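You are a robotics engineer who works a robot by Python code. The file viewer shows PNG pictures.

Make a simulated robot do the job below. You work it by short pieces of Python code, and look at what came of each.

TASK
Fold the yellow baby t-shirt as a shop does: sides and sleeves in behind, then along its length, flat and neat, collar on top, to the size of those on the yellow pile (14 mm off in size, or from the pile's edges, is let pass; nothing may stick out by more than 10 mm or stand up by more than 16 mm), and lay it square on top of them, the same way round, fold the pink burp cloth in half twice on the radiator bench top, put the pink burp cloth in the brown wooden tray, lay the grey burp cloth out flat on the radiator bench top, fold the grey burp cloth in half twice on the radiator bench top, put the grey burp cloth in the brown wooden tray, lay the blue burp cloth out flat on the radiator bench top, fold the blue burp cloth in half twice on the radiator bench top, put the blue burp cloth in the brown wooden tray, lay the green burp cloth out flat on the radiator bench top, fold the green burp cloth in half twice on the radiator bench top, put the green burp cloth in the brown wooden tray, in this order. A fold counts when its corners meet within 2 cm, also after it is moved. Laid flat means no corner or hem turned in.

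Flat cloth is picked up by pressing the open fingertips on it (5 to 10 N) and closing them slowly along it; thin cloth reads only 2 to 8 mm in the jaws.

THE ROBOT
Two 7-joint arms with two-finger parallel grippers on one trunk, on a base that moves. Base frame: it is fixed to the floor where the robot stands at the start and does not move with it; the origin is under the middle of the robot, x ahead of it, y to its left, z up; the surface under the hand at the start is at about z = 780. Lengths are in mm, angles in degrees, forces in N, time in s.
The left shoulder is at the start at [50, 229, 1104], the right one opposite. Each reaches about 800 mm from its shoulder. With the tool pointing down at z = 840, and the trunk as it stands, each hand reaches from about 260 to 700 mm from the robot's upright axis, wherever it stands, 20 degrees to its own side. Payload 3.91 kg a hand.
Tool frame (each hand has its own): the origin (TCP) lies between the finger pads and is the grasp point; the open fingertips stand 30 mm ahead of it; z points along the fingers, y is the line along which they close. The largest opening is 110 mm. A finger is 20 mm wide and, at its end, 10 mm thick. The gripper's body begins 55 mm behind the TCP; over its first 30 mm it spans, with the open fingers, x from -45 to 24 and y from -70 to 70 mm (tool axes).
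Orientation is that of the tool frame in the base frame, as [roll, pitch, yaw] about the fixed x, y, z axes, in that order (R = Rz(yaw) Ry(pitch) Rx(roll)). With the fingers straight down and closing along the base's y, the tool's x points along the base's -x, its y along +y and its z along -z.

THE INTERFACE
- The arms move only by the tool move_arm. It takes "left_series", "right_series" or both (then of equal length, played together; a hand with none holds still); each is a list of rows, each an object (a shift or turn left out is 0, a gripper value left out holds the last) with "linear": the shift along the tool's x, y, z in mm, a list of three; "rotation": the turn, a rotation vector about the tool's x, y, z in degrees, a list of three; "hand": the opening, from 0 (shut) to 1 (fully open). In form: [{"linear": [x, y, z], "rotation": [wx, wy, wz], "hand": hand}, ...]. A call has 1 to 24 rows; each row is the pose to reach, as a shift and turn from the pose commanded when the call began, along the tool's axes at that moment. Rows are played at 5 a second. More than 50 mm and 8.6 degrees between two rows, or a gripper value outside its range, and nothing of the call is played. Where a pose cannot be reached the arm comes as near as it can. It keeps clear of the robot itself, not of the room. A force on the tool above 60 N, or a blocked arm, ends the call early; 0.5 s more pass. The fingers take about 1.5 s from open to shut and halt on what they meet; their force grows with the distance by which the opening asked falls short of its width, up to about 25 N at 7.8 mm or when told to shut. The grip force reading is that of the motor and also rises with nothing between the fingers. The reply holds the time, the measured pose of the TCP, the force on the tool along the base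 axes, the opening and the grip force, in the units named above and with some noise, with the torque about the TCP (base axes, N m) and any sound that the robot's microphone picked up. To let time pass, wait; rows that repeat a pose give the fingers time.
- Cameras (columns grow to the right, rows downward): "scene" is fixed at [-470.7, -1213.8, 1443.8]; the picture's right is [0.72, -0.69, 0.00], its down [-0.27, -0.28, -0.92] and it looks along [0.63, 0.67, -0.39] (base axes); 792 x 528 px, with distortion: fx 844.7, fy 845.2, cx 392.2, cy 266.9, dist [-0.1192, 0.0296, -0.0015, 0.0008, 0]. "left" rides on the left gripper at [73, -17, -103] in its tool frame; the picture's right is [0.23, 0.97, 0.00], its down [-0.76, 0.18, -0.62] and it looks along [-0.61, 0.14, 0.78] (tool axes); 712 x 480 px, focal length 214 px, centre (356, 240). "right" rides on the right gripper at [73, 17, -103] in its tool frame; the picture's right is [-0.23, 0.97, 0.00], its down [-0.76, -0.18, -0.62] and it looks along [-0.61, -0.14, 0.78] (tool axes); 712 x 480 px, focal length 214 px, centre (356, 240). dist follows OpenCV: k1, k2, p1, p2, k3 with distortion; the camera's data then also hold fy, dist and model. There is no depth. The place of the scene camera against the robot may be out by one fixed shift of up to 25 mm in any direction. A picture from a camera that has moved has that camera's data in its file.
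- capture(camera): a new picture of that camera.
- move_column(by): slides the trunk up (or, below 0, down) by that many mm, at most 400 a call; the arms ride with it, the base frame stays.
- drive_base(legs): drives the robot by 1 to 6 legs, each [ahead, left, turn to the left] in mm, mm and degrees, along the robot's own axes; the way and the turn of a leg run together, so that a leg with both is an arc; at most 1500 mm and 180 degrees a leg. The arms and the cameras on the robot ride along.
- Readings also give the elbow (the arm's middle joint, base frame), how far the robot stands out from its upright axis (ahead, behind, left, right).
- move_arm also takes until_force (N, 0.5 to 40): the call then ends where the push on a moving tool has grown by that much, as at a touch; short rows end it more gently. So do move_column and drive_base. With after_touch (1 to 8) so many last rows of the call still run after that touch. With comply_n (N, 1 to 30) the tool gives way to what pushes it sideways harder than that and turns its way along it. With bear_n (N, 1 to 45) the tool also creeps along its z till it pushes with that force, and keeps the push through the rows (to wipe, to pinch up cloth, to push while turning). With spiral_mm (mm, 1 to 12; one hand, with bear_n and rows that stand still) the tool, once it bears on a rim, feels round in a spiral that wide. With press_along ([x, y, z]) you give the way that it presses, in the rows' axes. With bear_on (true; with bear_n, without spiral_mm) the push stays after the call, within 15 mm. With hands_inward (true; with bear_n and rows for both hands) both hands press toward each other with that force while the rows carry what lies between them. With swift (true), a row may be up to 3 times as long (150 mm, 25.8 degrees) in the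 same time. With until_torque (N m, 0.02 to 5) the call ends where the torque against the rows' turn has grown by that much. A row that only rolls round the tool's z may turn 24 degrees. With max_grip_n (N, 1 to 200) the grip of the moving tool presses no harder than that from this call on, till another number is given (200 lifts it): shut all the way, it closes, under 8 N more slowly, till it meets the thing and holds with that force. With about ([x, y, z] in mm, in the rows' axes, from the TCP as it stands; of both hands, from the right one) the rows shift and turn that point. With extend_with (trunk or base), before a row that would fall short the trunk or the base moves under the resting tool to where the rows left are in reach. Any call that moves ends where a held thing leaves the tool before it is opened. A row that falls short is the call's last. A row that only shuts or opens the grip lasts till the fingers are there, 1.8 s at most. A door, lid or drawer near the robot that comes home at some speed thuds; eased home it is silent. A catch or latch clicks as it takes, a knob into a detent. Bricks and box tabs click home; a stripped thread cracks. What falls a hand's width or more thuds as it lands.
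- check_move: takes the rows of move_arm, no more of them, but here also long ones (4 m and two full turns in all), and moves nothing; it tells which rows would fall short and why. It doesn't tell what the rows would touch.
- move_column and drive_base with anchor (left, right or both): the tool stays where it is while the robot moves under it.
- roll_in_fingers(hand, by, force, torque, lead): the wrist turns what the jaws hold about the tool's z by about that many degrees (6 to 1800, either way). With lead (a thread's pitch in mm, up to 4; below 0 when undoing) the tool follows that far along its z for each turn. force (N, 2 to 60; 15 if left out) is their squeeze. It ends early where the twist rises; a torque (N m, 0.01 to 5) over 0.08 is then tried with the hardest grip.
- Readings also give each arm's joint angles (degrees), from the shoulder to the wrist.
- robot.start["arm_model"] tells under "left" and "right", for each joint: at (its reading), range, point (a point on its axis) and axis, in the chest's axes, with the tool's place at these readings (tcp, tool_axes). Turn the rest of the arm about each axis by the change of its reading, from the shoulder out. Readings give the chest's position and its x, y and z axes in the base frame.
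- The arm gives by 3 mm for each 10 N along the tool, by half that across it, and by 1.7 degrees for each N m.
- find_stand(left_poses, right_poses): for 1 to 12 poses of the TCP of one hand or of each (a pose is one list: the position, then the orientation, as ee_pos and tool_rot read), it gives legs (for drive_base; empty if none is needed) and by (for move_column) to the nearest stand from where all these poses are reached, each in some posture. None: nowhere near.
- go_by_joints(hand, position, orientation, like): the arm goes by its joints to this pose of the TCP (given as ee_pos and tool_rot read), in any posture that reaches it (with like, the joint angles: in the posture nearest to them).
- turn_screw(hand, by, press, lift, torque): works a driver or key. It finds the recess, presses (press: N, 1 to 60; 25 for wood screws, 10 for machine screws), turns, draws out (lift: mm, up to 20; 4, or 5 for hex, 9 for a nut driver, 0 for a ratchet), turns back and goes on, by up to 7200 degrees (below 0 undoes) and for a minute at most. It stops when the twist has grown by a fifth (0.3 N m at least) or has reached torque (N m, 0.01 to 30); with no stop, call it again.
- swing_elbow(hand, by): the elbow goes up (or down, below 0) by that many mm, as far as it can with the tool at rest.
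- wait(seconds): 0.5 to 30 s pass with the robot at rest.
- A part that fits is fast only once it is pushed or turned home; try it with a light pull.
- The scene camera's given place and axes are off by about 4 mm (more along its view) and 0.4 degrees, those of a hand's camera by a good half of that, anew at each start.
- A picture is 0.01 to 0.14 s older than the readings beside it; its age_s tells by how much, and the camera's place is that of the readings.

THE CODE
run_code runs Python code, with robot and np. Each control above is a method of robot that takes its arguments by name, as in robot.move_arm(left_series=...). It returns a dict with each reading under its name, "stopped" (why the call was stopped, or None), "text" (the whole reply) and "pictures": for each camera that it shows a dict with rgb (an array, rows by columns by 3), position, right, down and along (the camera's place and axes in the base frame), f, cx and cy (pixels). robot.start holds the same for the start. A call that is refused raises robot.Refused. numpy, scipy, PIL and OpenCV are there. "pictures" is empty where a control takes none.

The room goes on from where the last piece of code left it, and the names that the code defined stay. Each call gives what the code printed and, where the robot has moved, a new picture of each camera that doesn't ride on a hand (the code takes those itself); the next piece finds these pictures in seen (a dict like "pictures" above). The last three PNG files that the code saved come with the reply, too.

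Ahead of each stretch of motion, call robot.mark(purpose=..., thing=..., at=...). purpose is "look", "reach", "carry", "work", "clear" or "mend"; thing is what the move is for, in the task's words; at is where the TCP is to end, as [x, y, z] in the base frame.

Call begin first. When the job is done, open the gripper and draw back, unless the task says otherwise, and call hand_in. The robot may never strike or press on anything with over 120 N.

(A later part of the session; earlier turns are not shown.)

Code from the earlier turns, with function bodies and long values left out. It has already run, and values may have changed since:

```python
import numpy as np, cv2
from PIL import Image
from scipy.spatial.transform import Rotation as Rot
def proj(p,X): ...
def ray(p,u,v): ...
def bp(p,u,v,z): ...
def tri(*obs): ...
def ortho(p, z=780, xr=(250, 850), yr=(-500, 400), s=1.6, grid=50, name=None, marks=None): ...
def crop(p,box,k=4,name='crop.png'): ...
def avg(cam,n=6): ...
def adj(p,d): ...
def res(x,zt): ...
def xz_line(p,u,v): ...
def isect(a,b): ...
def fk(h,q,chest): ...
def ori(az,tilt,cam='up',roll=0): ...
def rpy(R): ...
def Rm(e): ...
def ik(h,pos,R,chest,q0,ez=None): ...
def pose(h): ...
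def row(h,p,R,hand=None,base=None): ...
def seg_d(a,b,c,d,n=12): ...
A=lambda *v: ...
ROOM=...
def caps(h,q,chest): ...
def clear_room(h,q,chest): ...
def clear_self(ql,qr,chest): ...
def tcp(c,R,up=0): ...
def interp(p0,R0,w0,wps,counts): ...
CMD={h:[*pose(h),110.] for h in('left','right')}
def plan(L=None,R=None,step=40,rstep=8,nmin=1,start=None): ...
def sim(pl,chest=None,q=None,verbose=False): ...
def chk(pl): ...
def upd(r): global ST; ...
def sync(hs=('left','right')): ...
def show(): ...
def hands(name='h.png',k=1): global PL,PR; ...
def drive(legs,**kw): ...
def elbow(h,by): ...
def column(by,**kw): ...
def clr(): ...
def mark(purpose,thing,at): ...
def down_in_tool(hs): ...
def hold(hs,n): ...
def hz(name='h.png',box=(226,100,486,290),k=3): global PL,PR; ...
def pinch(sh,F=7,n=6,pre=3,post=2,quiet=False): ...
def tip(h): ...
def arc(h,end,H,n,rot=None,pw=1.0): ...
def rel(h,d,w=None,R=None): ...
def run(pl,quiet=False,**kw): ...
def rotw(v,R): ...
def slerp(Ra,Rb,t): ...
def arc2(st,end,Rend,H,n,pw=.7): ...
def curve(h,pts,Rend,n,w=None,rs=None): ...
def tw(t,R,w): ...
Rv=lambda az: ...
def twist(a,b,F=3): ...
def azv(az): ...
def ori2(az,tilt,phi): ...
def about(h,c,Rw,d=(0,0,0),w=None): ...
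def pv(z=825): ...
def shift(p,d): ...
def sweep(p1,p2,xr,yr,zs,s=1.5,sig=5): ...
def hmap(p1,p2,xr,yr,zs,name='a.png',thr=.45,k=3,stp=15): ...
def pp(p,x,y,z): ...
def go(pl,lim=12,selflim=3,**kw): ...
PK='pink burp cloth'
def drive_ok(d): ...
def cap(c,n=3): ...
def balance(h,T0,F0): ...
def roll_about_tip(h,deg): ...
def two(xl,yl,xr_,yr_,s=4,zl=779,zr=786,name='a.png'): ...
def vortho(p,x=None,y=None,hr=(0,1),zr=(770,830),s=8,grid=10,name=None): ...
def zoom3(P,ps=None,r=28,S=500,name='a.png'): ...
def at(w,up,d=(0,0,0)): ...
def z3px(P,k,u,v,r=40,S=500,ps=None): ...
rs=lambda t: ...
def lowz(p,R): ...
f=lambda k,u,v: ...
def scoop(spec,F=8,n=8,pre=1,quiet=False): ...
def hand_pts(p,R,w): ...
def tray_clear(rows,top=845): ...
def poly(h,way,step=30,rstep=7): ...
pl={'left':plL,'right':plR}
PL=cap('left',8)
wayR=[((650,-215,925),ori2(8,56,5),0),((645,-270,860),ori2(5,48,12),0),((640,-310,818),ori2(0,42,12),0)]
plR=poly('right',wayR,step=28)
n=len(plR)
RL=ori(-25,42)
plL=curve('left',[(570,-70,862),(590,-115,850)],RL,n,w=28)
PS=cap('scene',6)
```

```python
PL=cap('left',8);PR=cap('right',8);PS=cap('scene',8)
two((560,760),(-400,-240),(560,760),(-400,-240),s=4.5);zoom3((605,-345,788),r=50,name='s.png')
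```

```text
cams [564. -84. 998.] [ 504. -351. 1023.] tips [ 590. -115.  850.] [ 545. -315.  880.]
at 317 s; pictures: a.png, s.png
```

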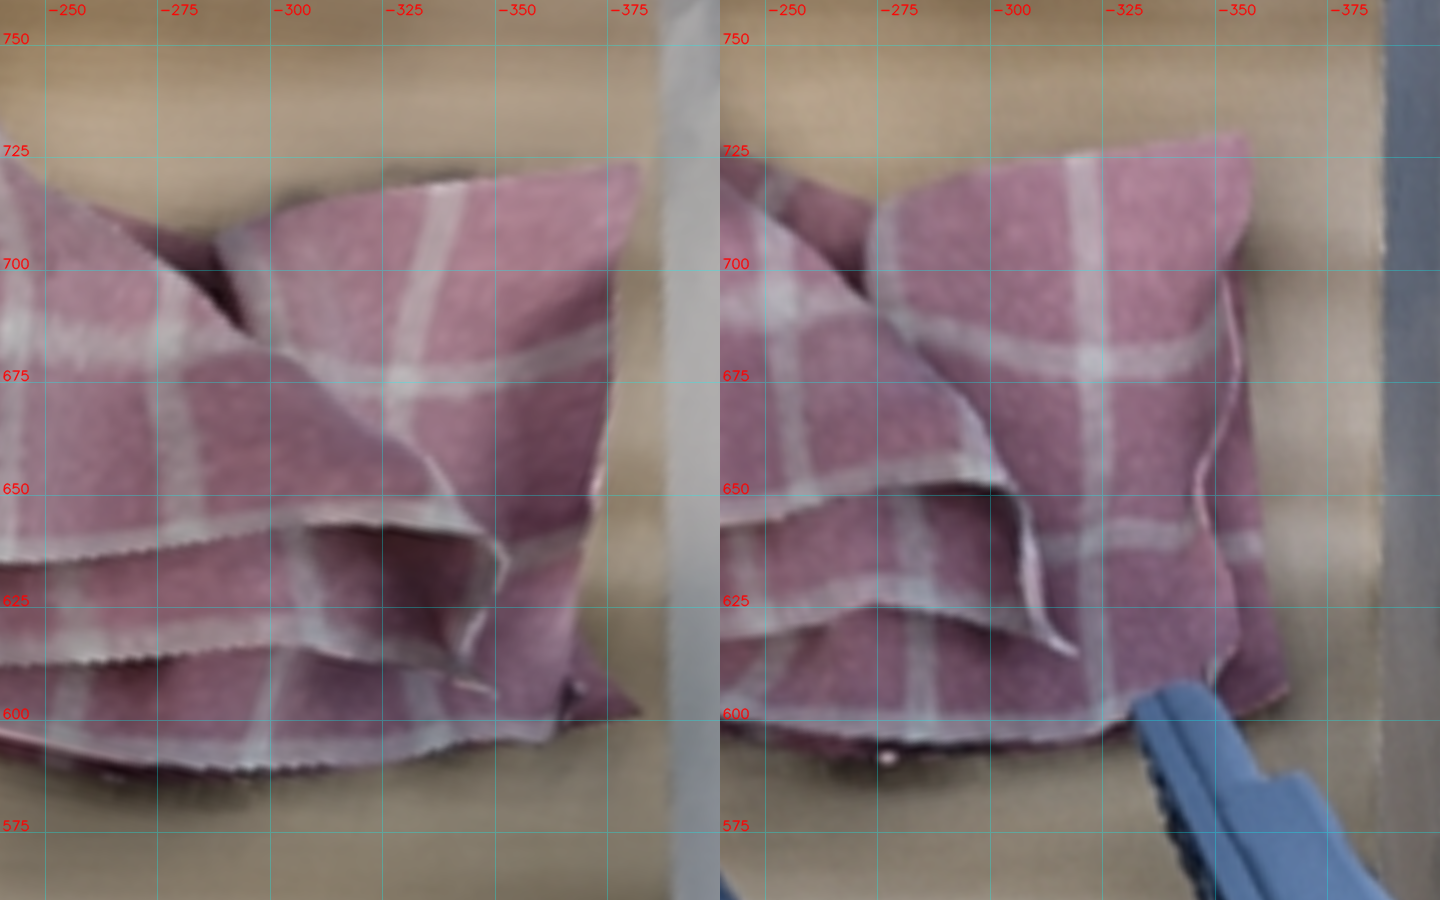

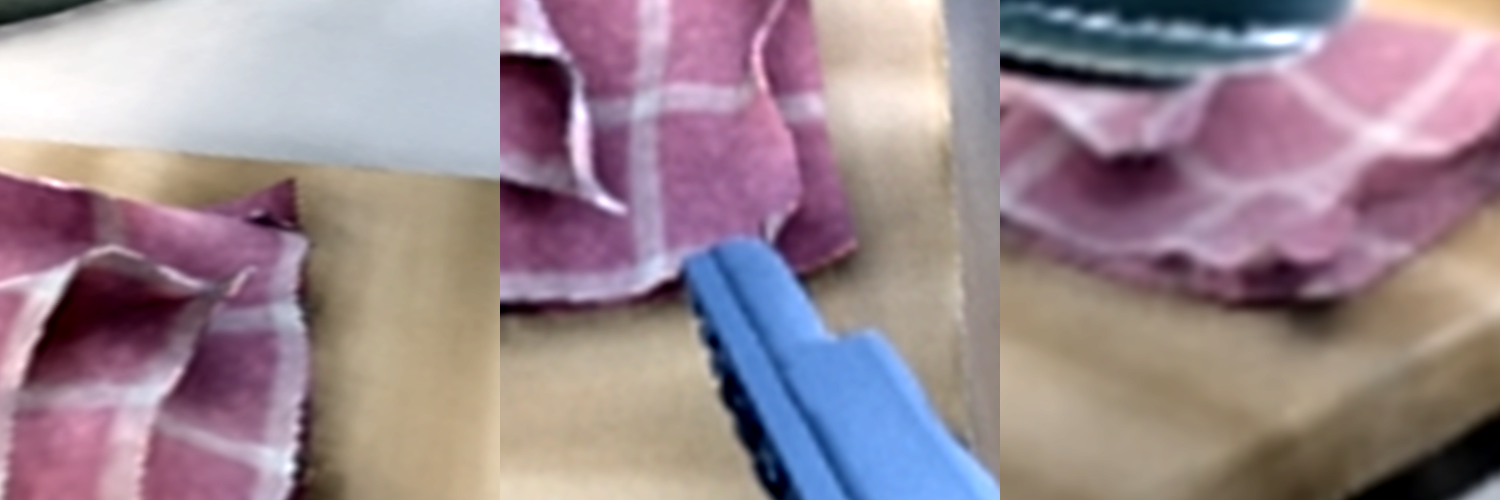

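```python
RL=ori(40,16);RR=ori(75,12)
plL=poly('left',[(tcp((612,-158),RL,35)+30*RL[:,2],RL,26)],step=25);n=len(plL)
plR=curve('right',[tcp((609,-366),RR,40)+30*RR[:,2]],RR,n,w=26)
pl={'left':plL,'right':plR};q=sim(pl,verbose=True);chk(pl)
print(tri((*pp(PL,605,-160,779),),(*pp(PR,612,-156,786),)),tri(pp(PL,601.5,-382,779),pp(PR,606,-366,786)))
```

```text
0 left [  42.   12.  -58.  112. -164.   93.   48.] [377. 185. 881.] (109, 'cam', 'bar', 0)
0 right [  80.   80.  -97.  136. -137.   46.   48.] [ 236. -620. 1088.] (94, 'cam', 'rstrut', 0)
4 left [  48.   -0.  -59.   96. -164.  106.   70.] [400. 121. 902.] (85, 'wrist', 'bar', 4)
4 right [  85.   73.  -97.  119. -101.   51.   -0.] [ 275. -609. 1092.] (44, 'body', 'steril', 4)
8 left [  52.  -12.  -52.   74. -164.  112.   87.] [407.  57. 927.] (54, 'wrist', 'bar', 8)
8 right [ 87.  60. -97.  99. -86.  66. -33.] [ 336. -577. 1092.] (2, 'body', 'steril', 8)
9 left [  53.  -15.  -50.   67. -164.  112.   91.] [408.  42. 937.] (51, 'wrist', 'bar', 9)
9 right [ 87.  56. -98.  93. -84.  70. -40.] [ 352. -566. 1091.] (-3, 'body', 'steril', 9)
sim 10 rows {'left': (51, 'wrist', 'bar', 9), 'lefterr': 0, 'right': (-3, 'body', 'steril', 9), 'righterr': 0, 'self': (55, 'body', 'cam', 9)}
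check: every row is in reach
(array([ 607. , -157.9,  788.4]), [3.7, 3.7]) (array([ 601.1, -365.2,  792.4]), [2.0, 2.0])
at 317 s; pictures: scene
```

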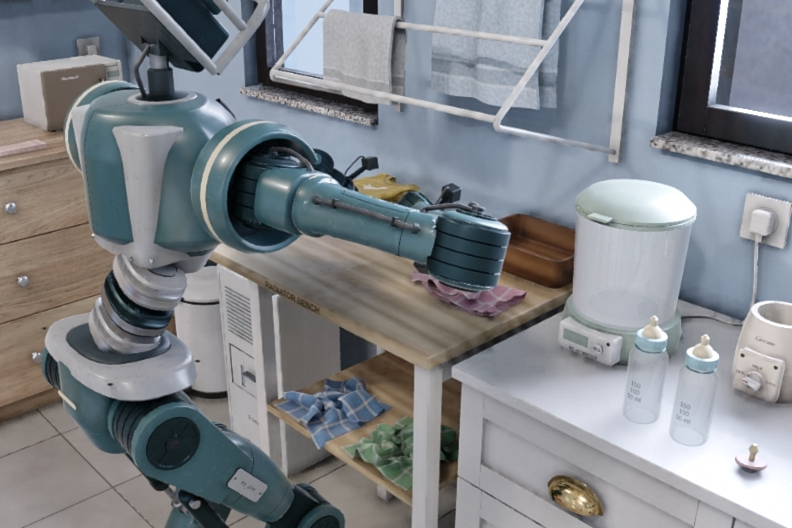

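```python
ROOM['steril']=(A(715,-535,800),A(715,-535,960),95)
mark('reach',PK,tcp((612,-158),RL,0))
elbow('left',150)
plL=poly('left',[(tcp((612,-160),RL,32)+30*RL[:,2],RL,26)],step=25);n=len(plL)
plR=curve('right',[tcp((612,-364),RR,38)+30*RR[:,2]],RR,n,w=26)
pl={'left':plL,'right':plR};go(pl,lim=10)
hands();two((570,680),(-205,-105),(570,680),(-400,-300),s=6,zl=785,zr=795)
```

```text
t 318.0 stopped None base [119.3, -89.6, 0.0] chest [114.4, -89.3, 1104.2]
  left [571.8, -106.0, 872.2] [179.9, -42.2, -25.0] F [-0.2, 0.1, 0.2] w 27.2 g 0.1 elb [444.0, 247.9, 1026.0] q [74, 24, -92, 115, -146, 73, 73] err [-0.   0.5 -0.1]
  right [523.8, -323.1, 899.6] [179.7, -48.1, 20.2] F [-0.2, -1.0, 0.3] w 55.5 g 0.1 elb [234.1, -621.2, 1086.0] q [77, 80, -96, 140, -148, 48, 61] err [-0.3 -0.5 -0.5]
{'left': (54, 'wrist', 'bar'), 'right': (18, 'body', 'steril'), 'self': (53, 'body', 'cam')}
  reply: ['stops so far: 1']
t 320.5 stopped None base [119.3, -89.6, 0.0] chest [114.4, -89.4, 1101.3]
  left [612.0, -160.0, 844.3] [-179.7, -15.9, 40.2] F [0.0, 0.3, 0.4] w 27.2 g 0.1 elb [454.0, 81.0, 1004.9] q [71, -7, -77, 66, -129, 101, 108] err [0.4 0.4 0.3]
  right [611.9, -362.6, 850.4] [-179.9, -12.4, 75.1] F [-0.1, -0.3, -0.6] w 26.5 g 0.0 elb [354.8, -563.0, 1094.9] q [89, 56, -101, 93, -83, 69, -40] err [-0.5 -0.1  0.4]
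[(54, 'wrist', 'bar'), (17, 'body', 'steril')] (54, 'body', 'cam')
cams [ 632. -122.  964.] [ 644. -320.  966.] tips [ 617.9 -155.1  815.2] [ 614.  -356.4  820.7]
at 320 s; pictures: scene, h.png, a.png
```

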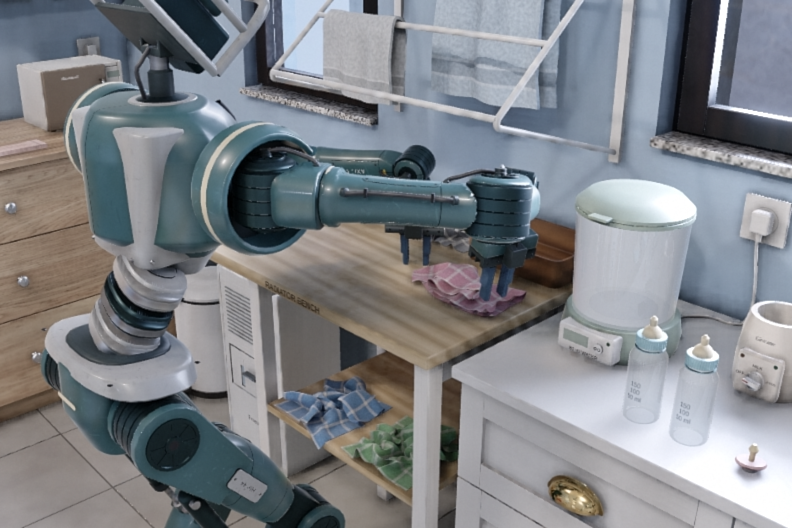

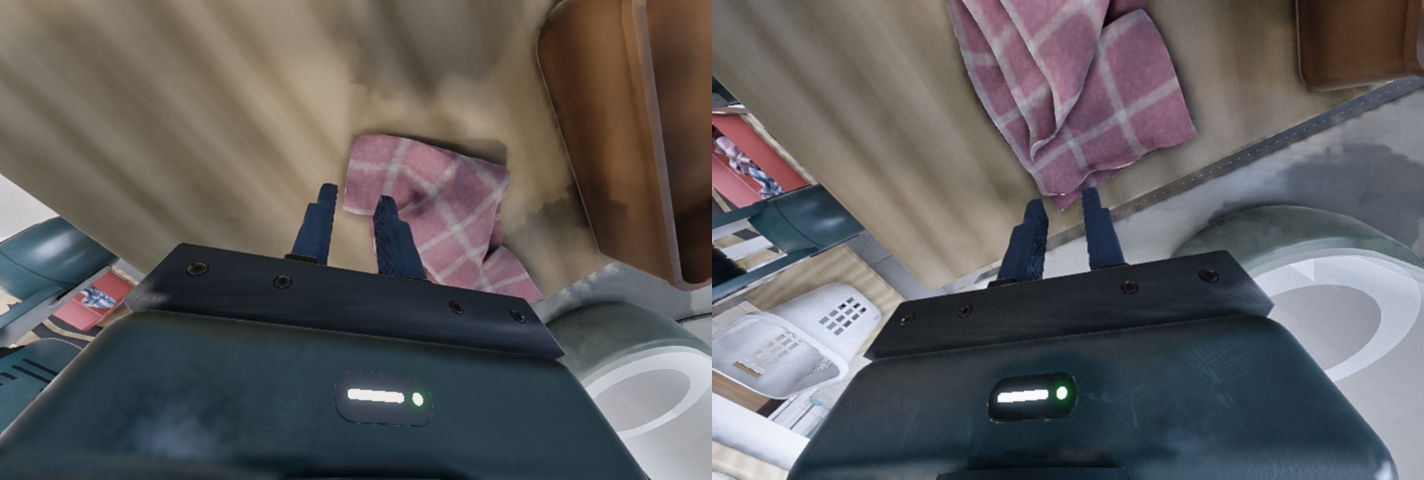

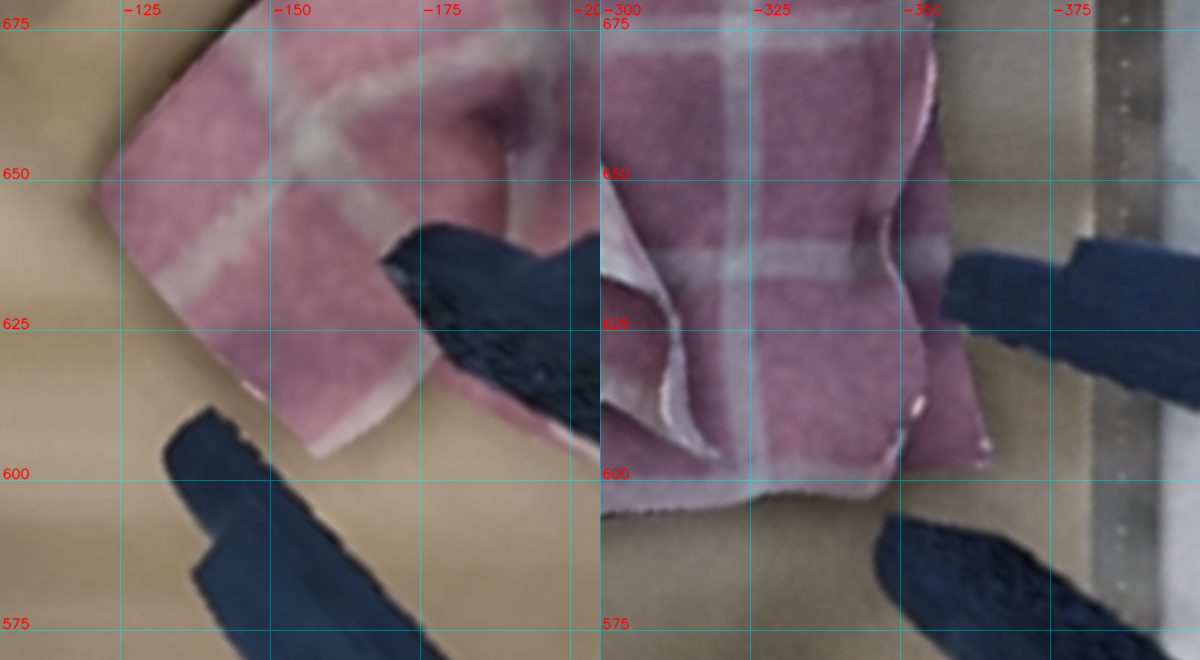

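```python
RL=ori2(40,16,-2);RR=ori2(88,4,-3)
mark('reach',PK,tcp((613,-163.5),RL,0))
pl=plan(L=[(tcp((613,-163.5),RL,16),RL,26),(tcp((613,-163.5),RL,1),RL,26)],R=[tw((610.5,-362.5,806),RR,23),tw((610.5,-362.5,790),RR,23)],step=10)
go(pl,lim=10,quiet=True)
pinch({'left':11*azv(-50),'right':8*azv(-2)},F=6,pre=3,n=6)
hz()
```

```text
{'left': (62, 'wrist', 'bar'), 'right': (25, 'body', 'steril'), 'self': (29, 'body', 'cam')}
  reply: ['stops so far: 1']
  reply: ['stops so far: 1']
t 329.2 stopped None base [119.3, -89.6, 0.0] chest [113.2, -89.1, 1101.4]
  left [619.0, -171.1, 809.5] [177.9, -16.3, 40.7] F [-0.6, -0.1, 5.7] w 2.5 g 20.9 elb [447.1, 71.1, 992.0] q [68, -9, -79, 61, -132, 95, 108] err [0. 0. 0.]
  right [617.0, -365.4, 814.6] [176.8, -4.5, 88.4] F [-1.1, 0.7, 6.5] w 2.0 g 12.4 elb [371.9, -549.1, 1085.0] q [87, 52, -104, 91, -91, 69, -49] err [0. 0. 0.]
[(89, 'wrist', 'bar'), (30, 'body', 'steril')] (22, 'body', 'cam')
left contact z 778.5
right contact z 784.4
at 329 s; pictures: scene, h.png
```

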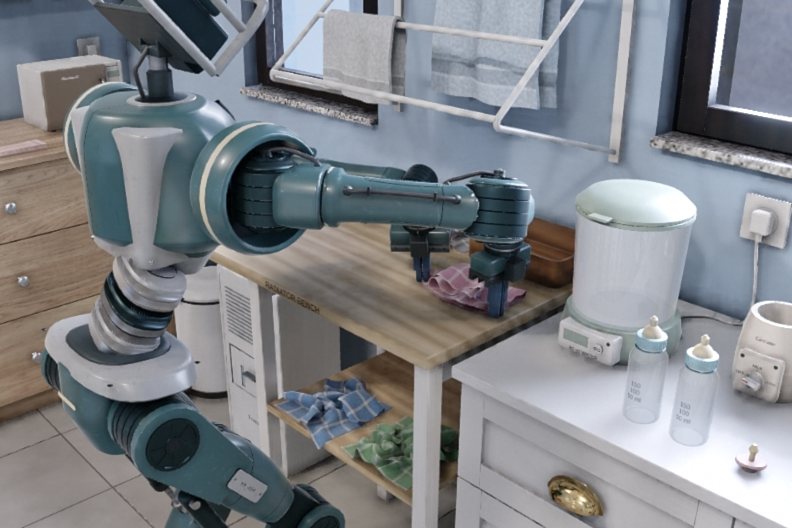

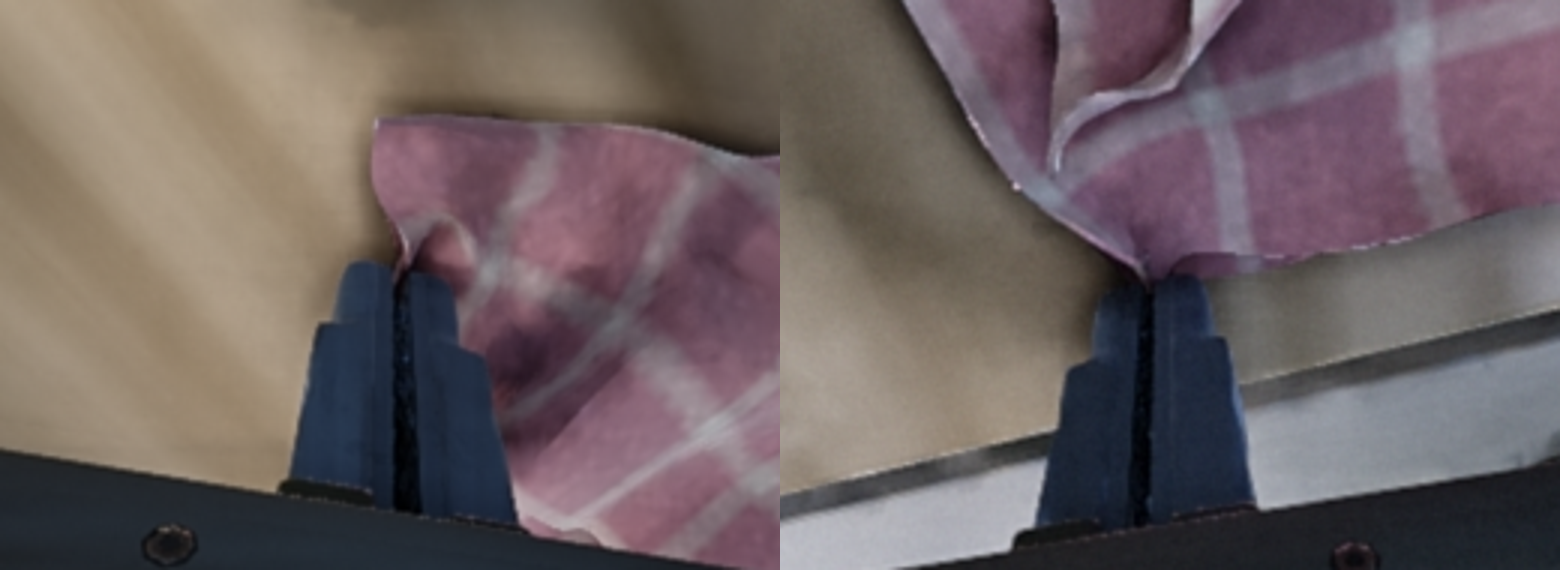

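```python
mark('mend',PK,[470,-100,940])
plL=poly('left',[((612,-145,825),ori(28,18),0),((565,20,900),ori(-40,38),0)],step=30);n=len(plL)
plR=curve('right',[(608,-352,825),(565,-245,905)],ori(78,38),n)
go({'left':plL,'right':plR},lim=10,quiet=True)
drive([[-85,0,0]])
hands();PS=cap('scene',6);crop(PS,(280,150,500,330),6,'s.png')
```

```text
sim 12 rows {'left': (48, 'wrist', 'bar', 2), 'lefterr': 0, 'right': (8, 'wrist', 'rstrut', 8), 'righterr': 0, 'self': (34, 'body', 'cam', 0)}
check: every row is in reach

Traceback (most recent call last):
  File "code129", line 4, in <module>
    go({'left':plL,'right':plR},lim=10,quiet=True)
    ~~^^^^^^^^^^^^^^^^^^^^^^^^^^^^^^^^^^^^^^^^^^^^
  File "code57", line 8, in go
    if bad: print(t);raise RuntimeError('not run: %s'%bad)
                     ^^^^^^^^^^^^^^^^^^^^^^^^^^^^^^^^^^^^^
RuntimeError: not run: ['right']
at 329 s; pictures: scene
```

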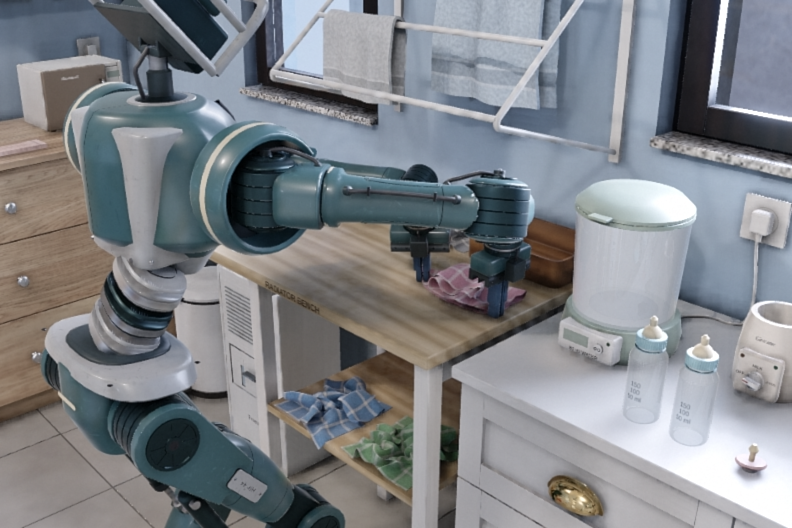

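```python
plL=poly('left',[((605,-140,818),ori(26,18),0),((550,20,878),ori(-40,38),0)],step=30);n=len(plL)
plR=curve('right',[(602,-348,818),(550,-245,883)],ori(78,38),n)
go({'left':plL,'right':plR},lim=15,quiet=True)
drive([[-85,0,0]])
hands();PS=cap('scene',6);crop(PS,(280,150,500,330),6,'s.png')
```

```text
{'left': (61, 'wrist', 'bar'), 'right': (26, 'wrist', 'rstrut'), 'self': (35, 'body', 'cam')}
  reply: ['stops so far: 1']
t 333.6 stopped None base [27.7, -93.6, -0.2] chest [28.1, -89.3, 1104.3]
  left [451.0, 32.7, 898.7] [179.6, -37.9, -39.9] F [-0.3, -0.3, 0.2] w 2.2 g 20.1 elb [254.0, 389.2, 1046.9] q [71, 57, -81, 131, -125, 60, 38] err [0. 0. 0.]
  right [460.4, -262.6, 902.6] [-179.9, -37.5, 77.8] F [-0.3, -0.4, -0.6] w 1.8 g 12.1 elb [229.0, -590.1, 1091.0] q [85, 65, -94, 114, -73, 51, -37] err [0. 0. 0.]
at 334 s; pictures: scene, h.png, s.png
```

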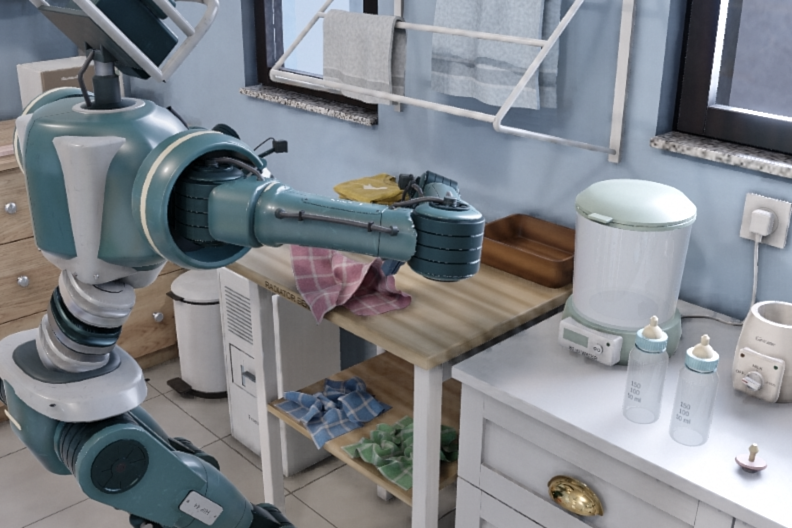

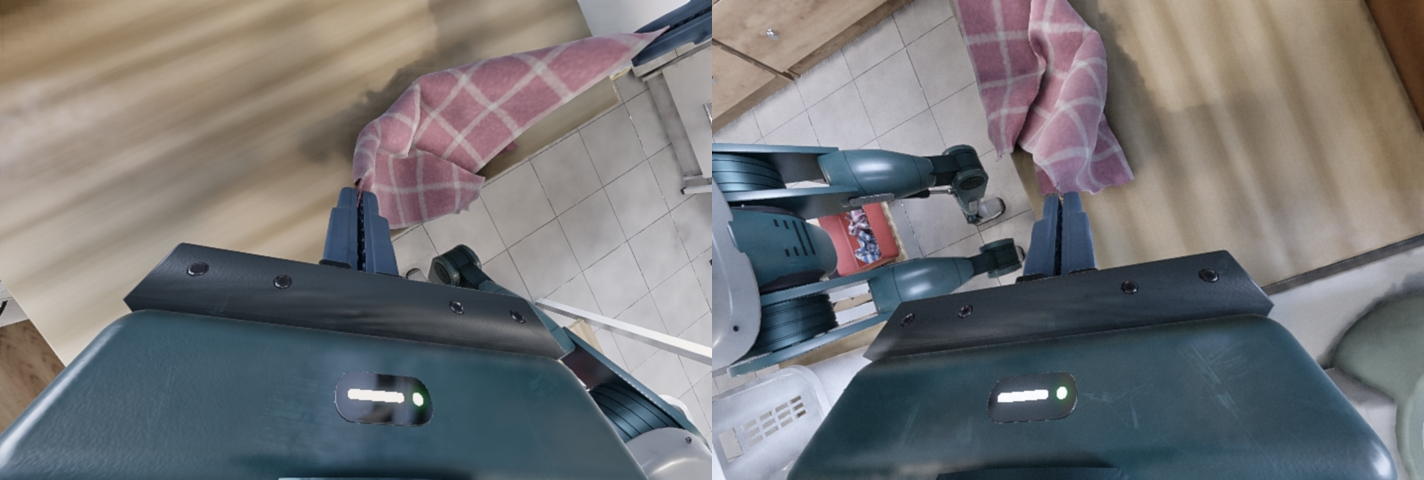

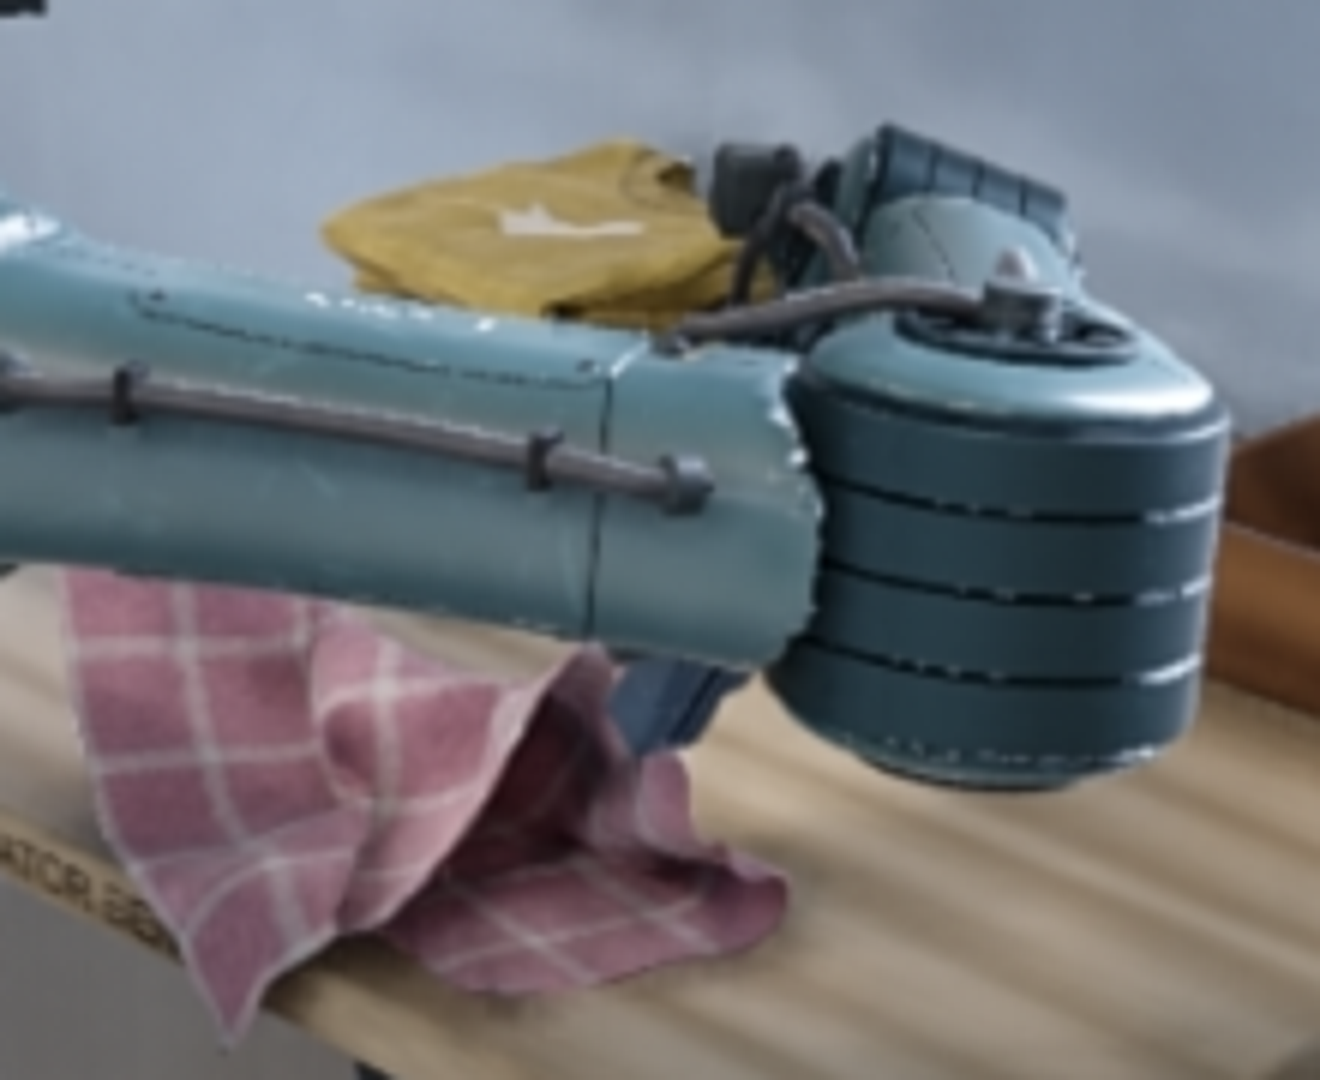

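```python
mark('mend',PK,[460,-100,1070])
plL=poly('left',[((468,45,1050),ori(-68,48),0)],step=30);n=len(plL)
plR=curve('right',[(470,-225,1055)],ori(72,48),n)
go({'left':plL,'right':plR},lim=15)
hands();PS=cap('scene',6);crop(PS,(260,120,480,330),5,'s.png')
```

```text
{'left': (65, 'body', 'bar'), 'right': (55, 'body', 'bar'), 'self': (233, 'fing', 'fing')}
  reply: ['stops so far: 1']
t 335.7 stopped None base [27.2, -93.6, -0.2] chest [27.9, -89.4, 1104.3]
  left [458.5, 65.5, 1071.0] [179.7, -48.1, -68.0] F [0.2, -0.2, 0.1] w 2.2 g 21.0 elb [223.1, 414.0, 1099.0] q [85, 65, -65, 118, -70, 62, -15] err [-1.1 -0.2  0.9]
  right [462.9, -246.1, 1075.5] [-179.7, -47.8, 72.1] F [-0.6, -0.4, -0.7] w 1.8 g 12.9 elb [219.9, -592.9, 1133.0] q [100, 66, -83, 115, -60, 59, -25] err [-0.2  0.1  0.4]
[(65, 'body', 'bar'), (55, 'body', 'bar')] (239, 'fing', 'fing')
at 337 s; pictures: scene, h.png, s.png
```

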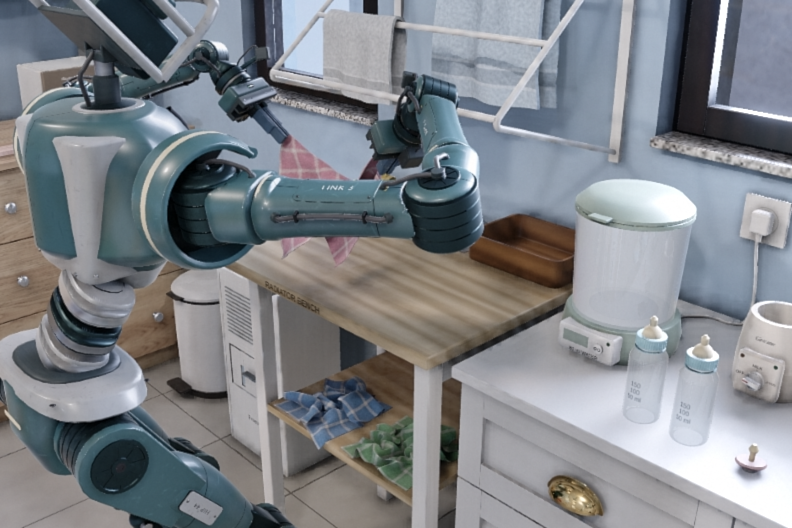

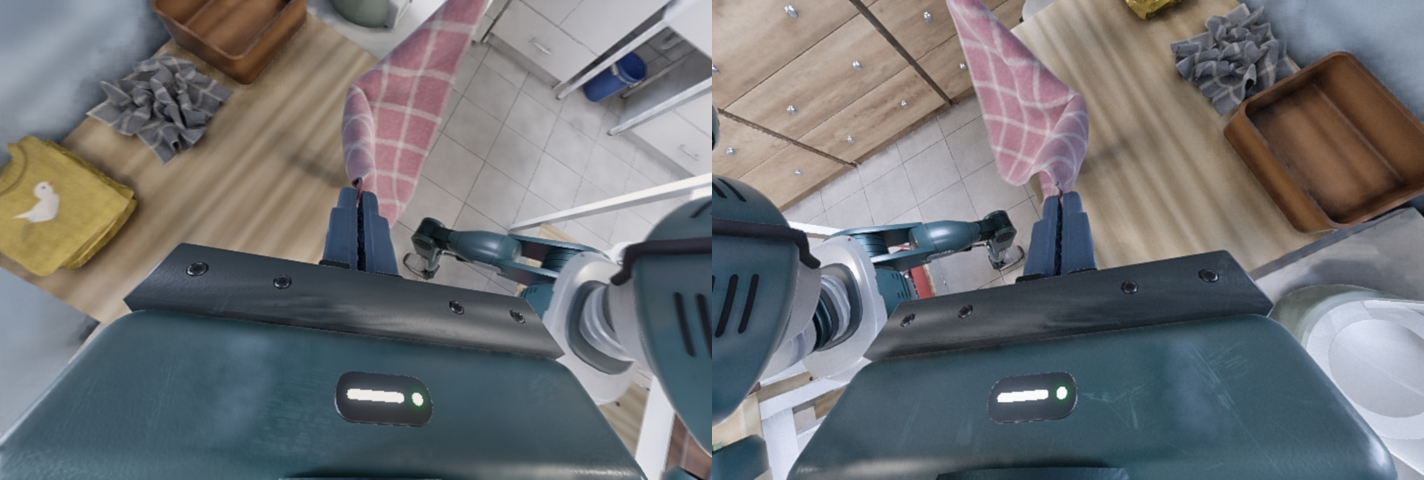

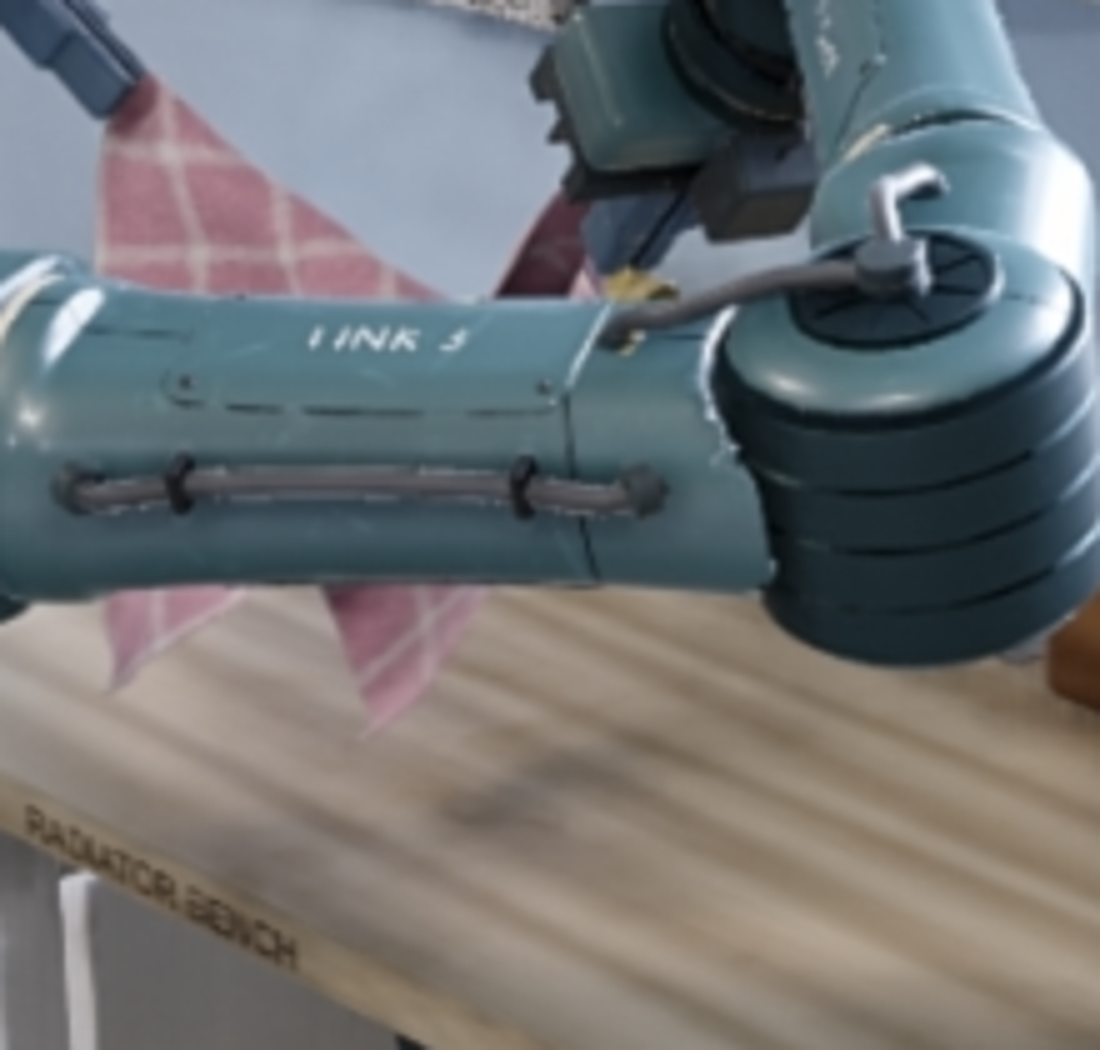

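```python
PL=cap('left',8);PR=cap('right',8);PS=cap('scene',8)
a=Image.fromarray(PL['rgb']).crop((320,0,500,240)).resize((720,960),Image.BICUBIC);b=Image.fromarray(PR['rgb']).crop((220,0,400,240)).resize((720,960),Image.BICUBIC)
Image.fromarray(np.hstack([np.array(a),np.array(b)])).save('a.png')
for nm,uv in(('L2',(282.5,258)),('L4',(333.5,267))):
    o,d=ray(PS,*uv)
    for x in(400,430,460,490,520):
        P=o+d*(x-o[0])/d[0];print(nm,P.round(),'L',proj(PL,P).round(),'R',proj(PR,P).round())
```

```text
L2 [400. -19. 849.] L [389. 232.] R [292. 165.]
L2 [430.  23. 828.] L [360. 244.] R [301. 146.]
L2 [460.  65. 807.] L [332. 257.] R [310. 129.]
L2 [490. 107. 787.] L [305. 268.] R [318. 114.]
L2 [520. 149. 766.] L [280. 280.] R [325. 101.]
L4 [ 400. -170.  877.] L [436. 156.] R [319. 232.]
L4 [ 430. -133.  857.] L [407. 168.] R [330. 207.]
L4 [460. -97. 838.] L [380. 180.] R [339. 186.]
L4 [490. -60. 818.] L [354. 191.] R [347. 167.]
L4 [520. -24. 798.] L [329. 201.] R [354. 150.]
at 337 s; pictures: a.png
```

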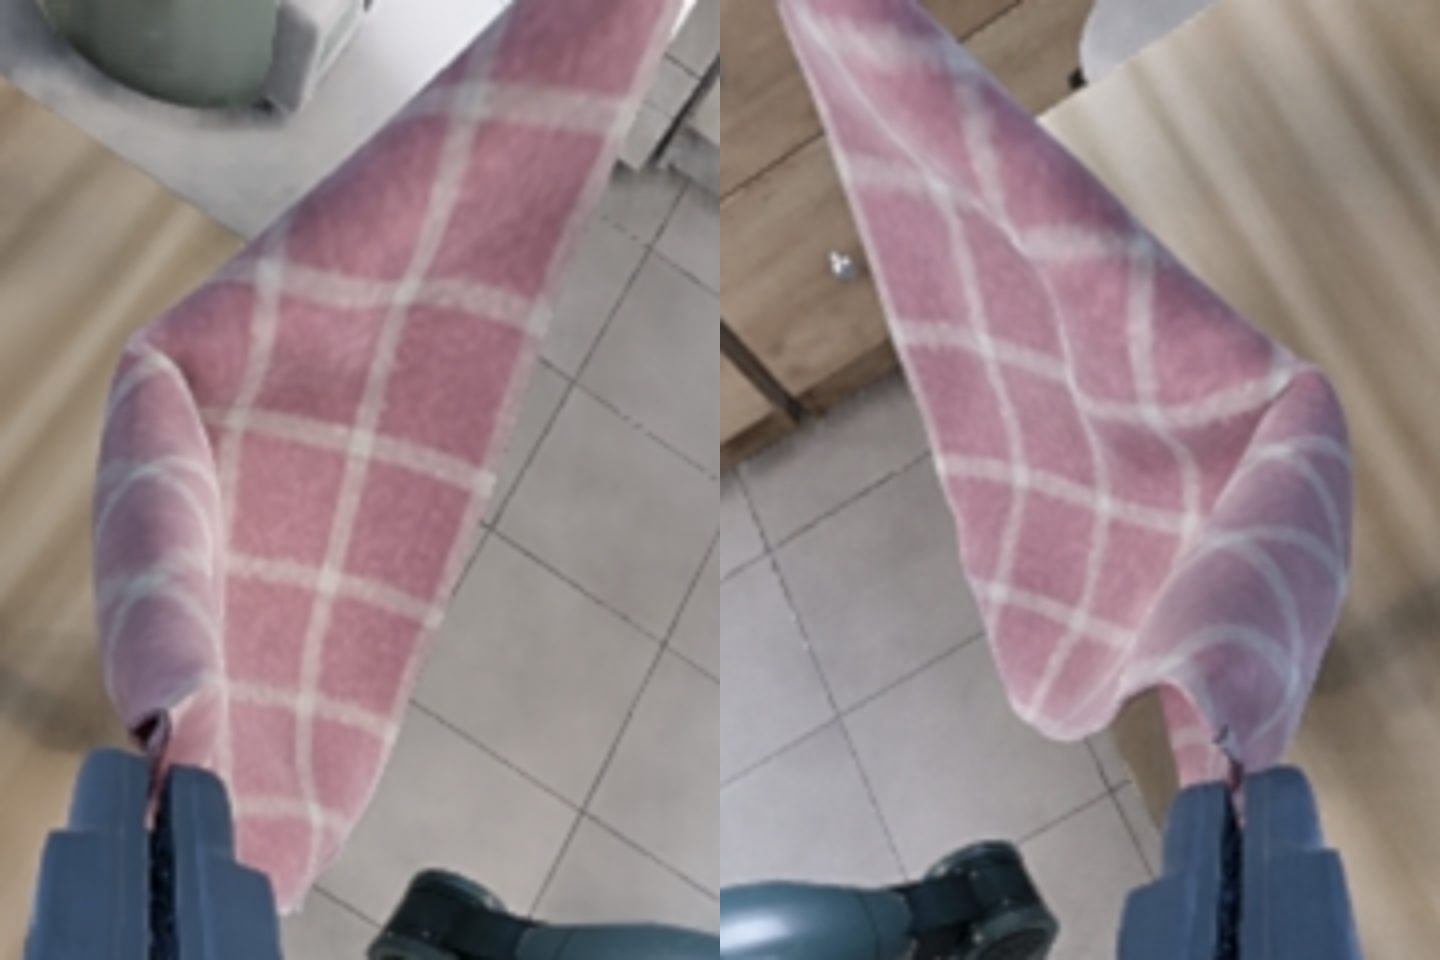

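```python
mark('mend',PK,[440,-250,930])
plR=poly('right',[((455,-150,960),ori(75,58),0),((452,-140,945),ori(76,62),30),((440,-225,915),ori(80,80),40)],step=35);n=len(plR)
plL=curve('left',[(458,30,1150),(450,15,1215)],ori(-72,55),n)
go({'left':plL,'right':plR},lim=15)
hands();PS=cap('scene',6);crop(PS,(230,40,450,330),4,'s.png')
```

```text
{'left': (64, 'body', 'bar'), 'right': (68, 'body', 'bar'), 'self': (209, 'fing', 'fing')}
Traceback (most recent call last):
  File "code133", line 4, in <module>
    go({'left':plL,'right':plR},lim=15)
    ~~^^^^^^^^^^^^^^^^^^^^^^^^^^^^^^^^^
  File "code57", line 10, in go
    return run(pl,**kw)
  File "code21", line 6, in run
    r=robot.move_arm(**{h+'_series':[row(h,*pl[h][i],base=CMD[h][:2]) for i in range(a,b)] for h in pl},**kw);upd(r)
Refused: row 7 steps farther than a row can; nothing moved
at 337 s; pictures: scene
```

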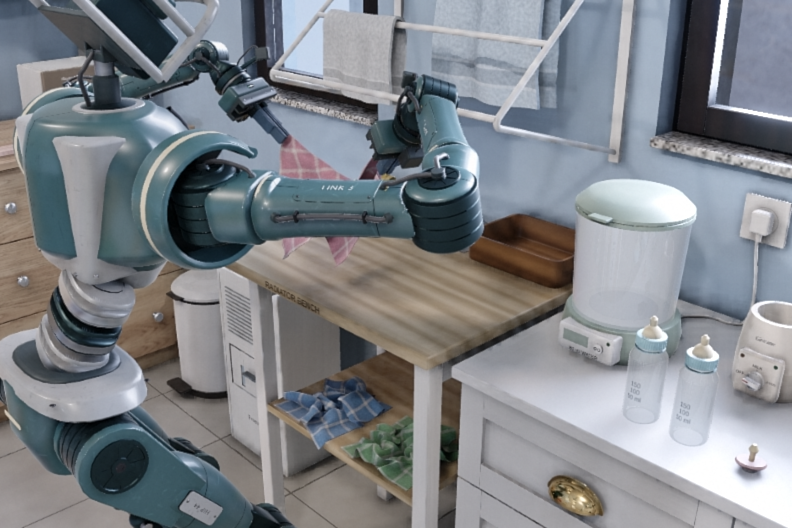

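```python
def poly(h,way,step=30,rstep=7,n=None):
    from scipy.interpolate import PchipInterpolator as PC
    T=np.vstack([tip(h)]+[np.asarray(t,float) for t,_,_ in way]);Rs=[CMD[h][1]]+[R for _,R,_ in way];W=[CMD[h][2]]+[w for _,_,w in way]
    seg=[max(np.linalg.norm(T[i+1]-T[i])/step,np.degrees(Rot.from_matrix(Rs[i].T@Rs[i+1]).magnitude())/rstep,abs(W[i+1]-W[i])/12,.3) for i in range(len(way))]
    s=np.r_[0,np.cumsum(seg)];cs=PC(s,T);m=n or int(np.ceil(s[-1]))
    while True:
        out=[]
        for u in np.linspace(0,s[-1],m+1)[1:]:
            i=min(np.searchsorted(s,u-1e-9,'left')-1,len(way)-1);f=(u-s[i])/seg[i];R=slerp(Rs[i],Rs[i+1],min(f,1));out.append((cs(u)-30*R[:,2],R,W[i]+(W[i+1]-W[i])*f))
        P=np.array([CMD[h][0]]+[o[0] for o in out])
        if n or np.linalg.norm(np.diff(P,axis=0),axis=1).max()<46: return out
        m+=1
def poly2(L=None,R=None,**kw):
    W={h:w for h,w in(('left',L),('right',R)) if w};n=max(len(poly(h,w,**kw)) for h,w in W.items())
    return {h:poly(h,w,n=n,**kw) for h,w in W.items()}
pl=poly2(L=[((458,30,1160),ori(-70,53),0),((450,15,1215),ori(-72,55),0)],R=[((455,-150,965),ori(75,58),0),((452,-140,950),ori(76,62),26),((440,-225,915),ori(80,80),40)],step=33)
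go(pl,lim=15)
hands();PS=cap('scene',6);crop(PS,(230,40,450,330),4,'s.png')
```

```text
{'left': (63, 'body', 'bar'), 'right': (70, 'body', 'bar'), 'self': (205, 'fing', 'fing')}
  reply: ['stops so far: 1']
t 339.8 stopped None base [27.2, -93.6, -0.2] chest [28.1, -89.1, 1104.2]
  left [442.2, 37.9, 1232.3] [180.0, -54.9, -71.9] F [-0.1, -0.3, -0.4] w 2.2 g 20.6 elb [267.1, 381.9, 1152.1] q [101, 54, -57, 106, -59, 73, -8] err [-0.2 -0.5  0.1]
  right [435.4, -254.4, 920.9] [-179.4, -80.3, 79.2] F [-1.1, -0.1, 0.2] w 40.0 g 0.1 elb [161.0, -606.0, 1021.0] q [40, 71, -61, 111, -22, 41, -97] err [ 0.5 -0.3  0.7]
[(130, 'fing', 'bar'), (158, 'cam', 'rstrut')] (348, 'upper', 'upper')
at 341 s; pictures: scene, h.png, s.png
```

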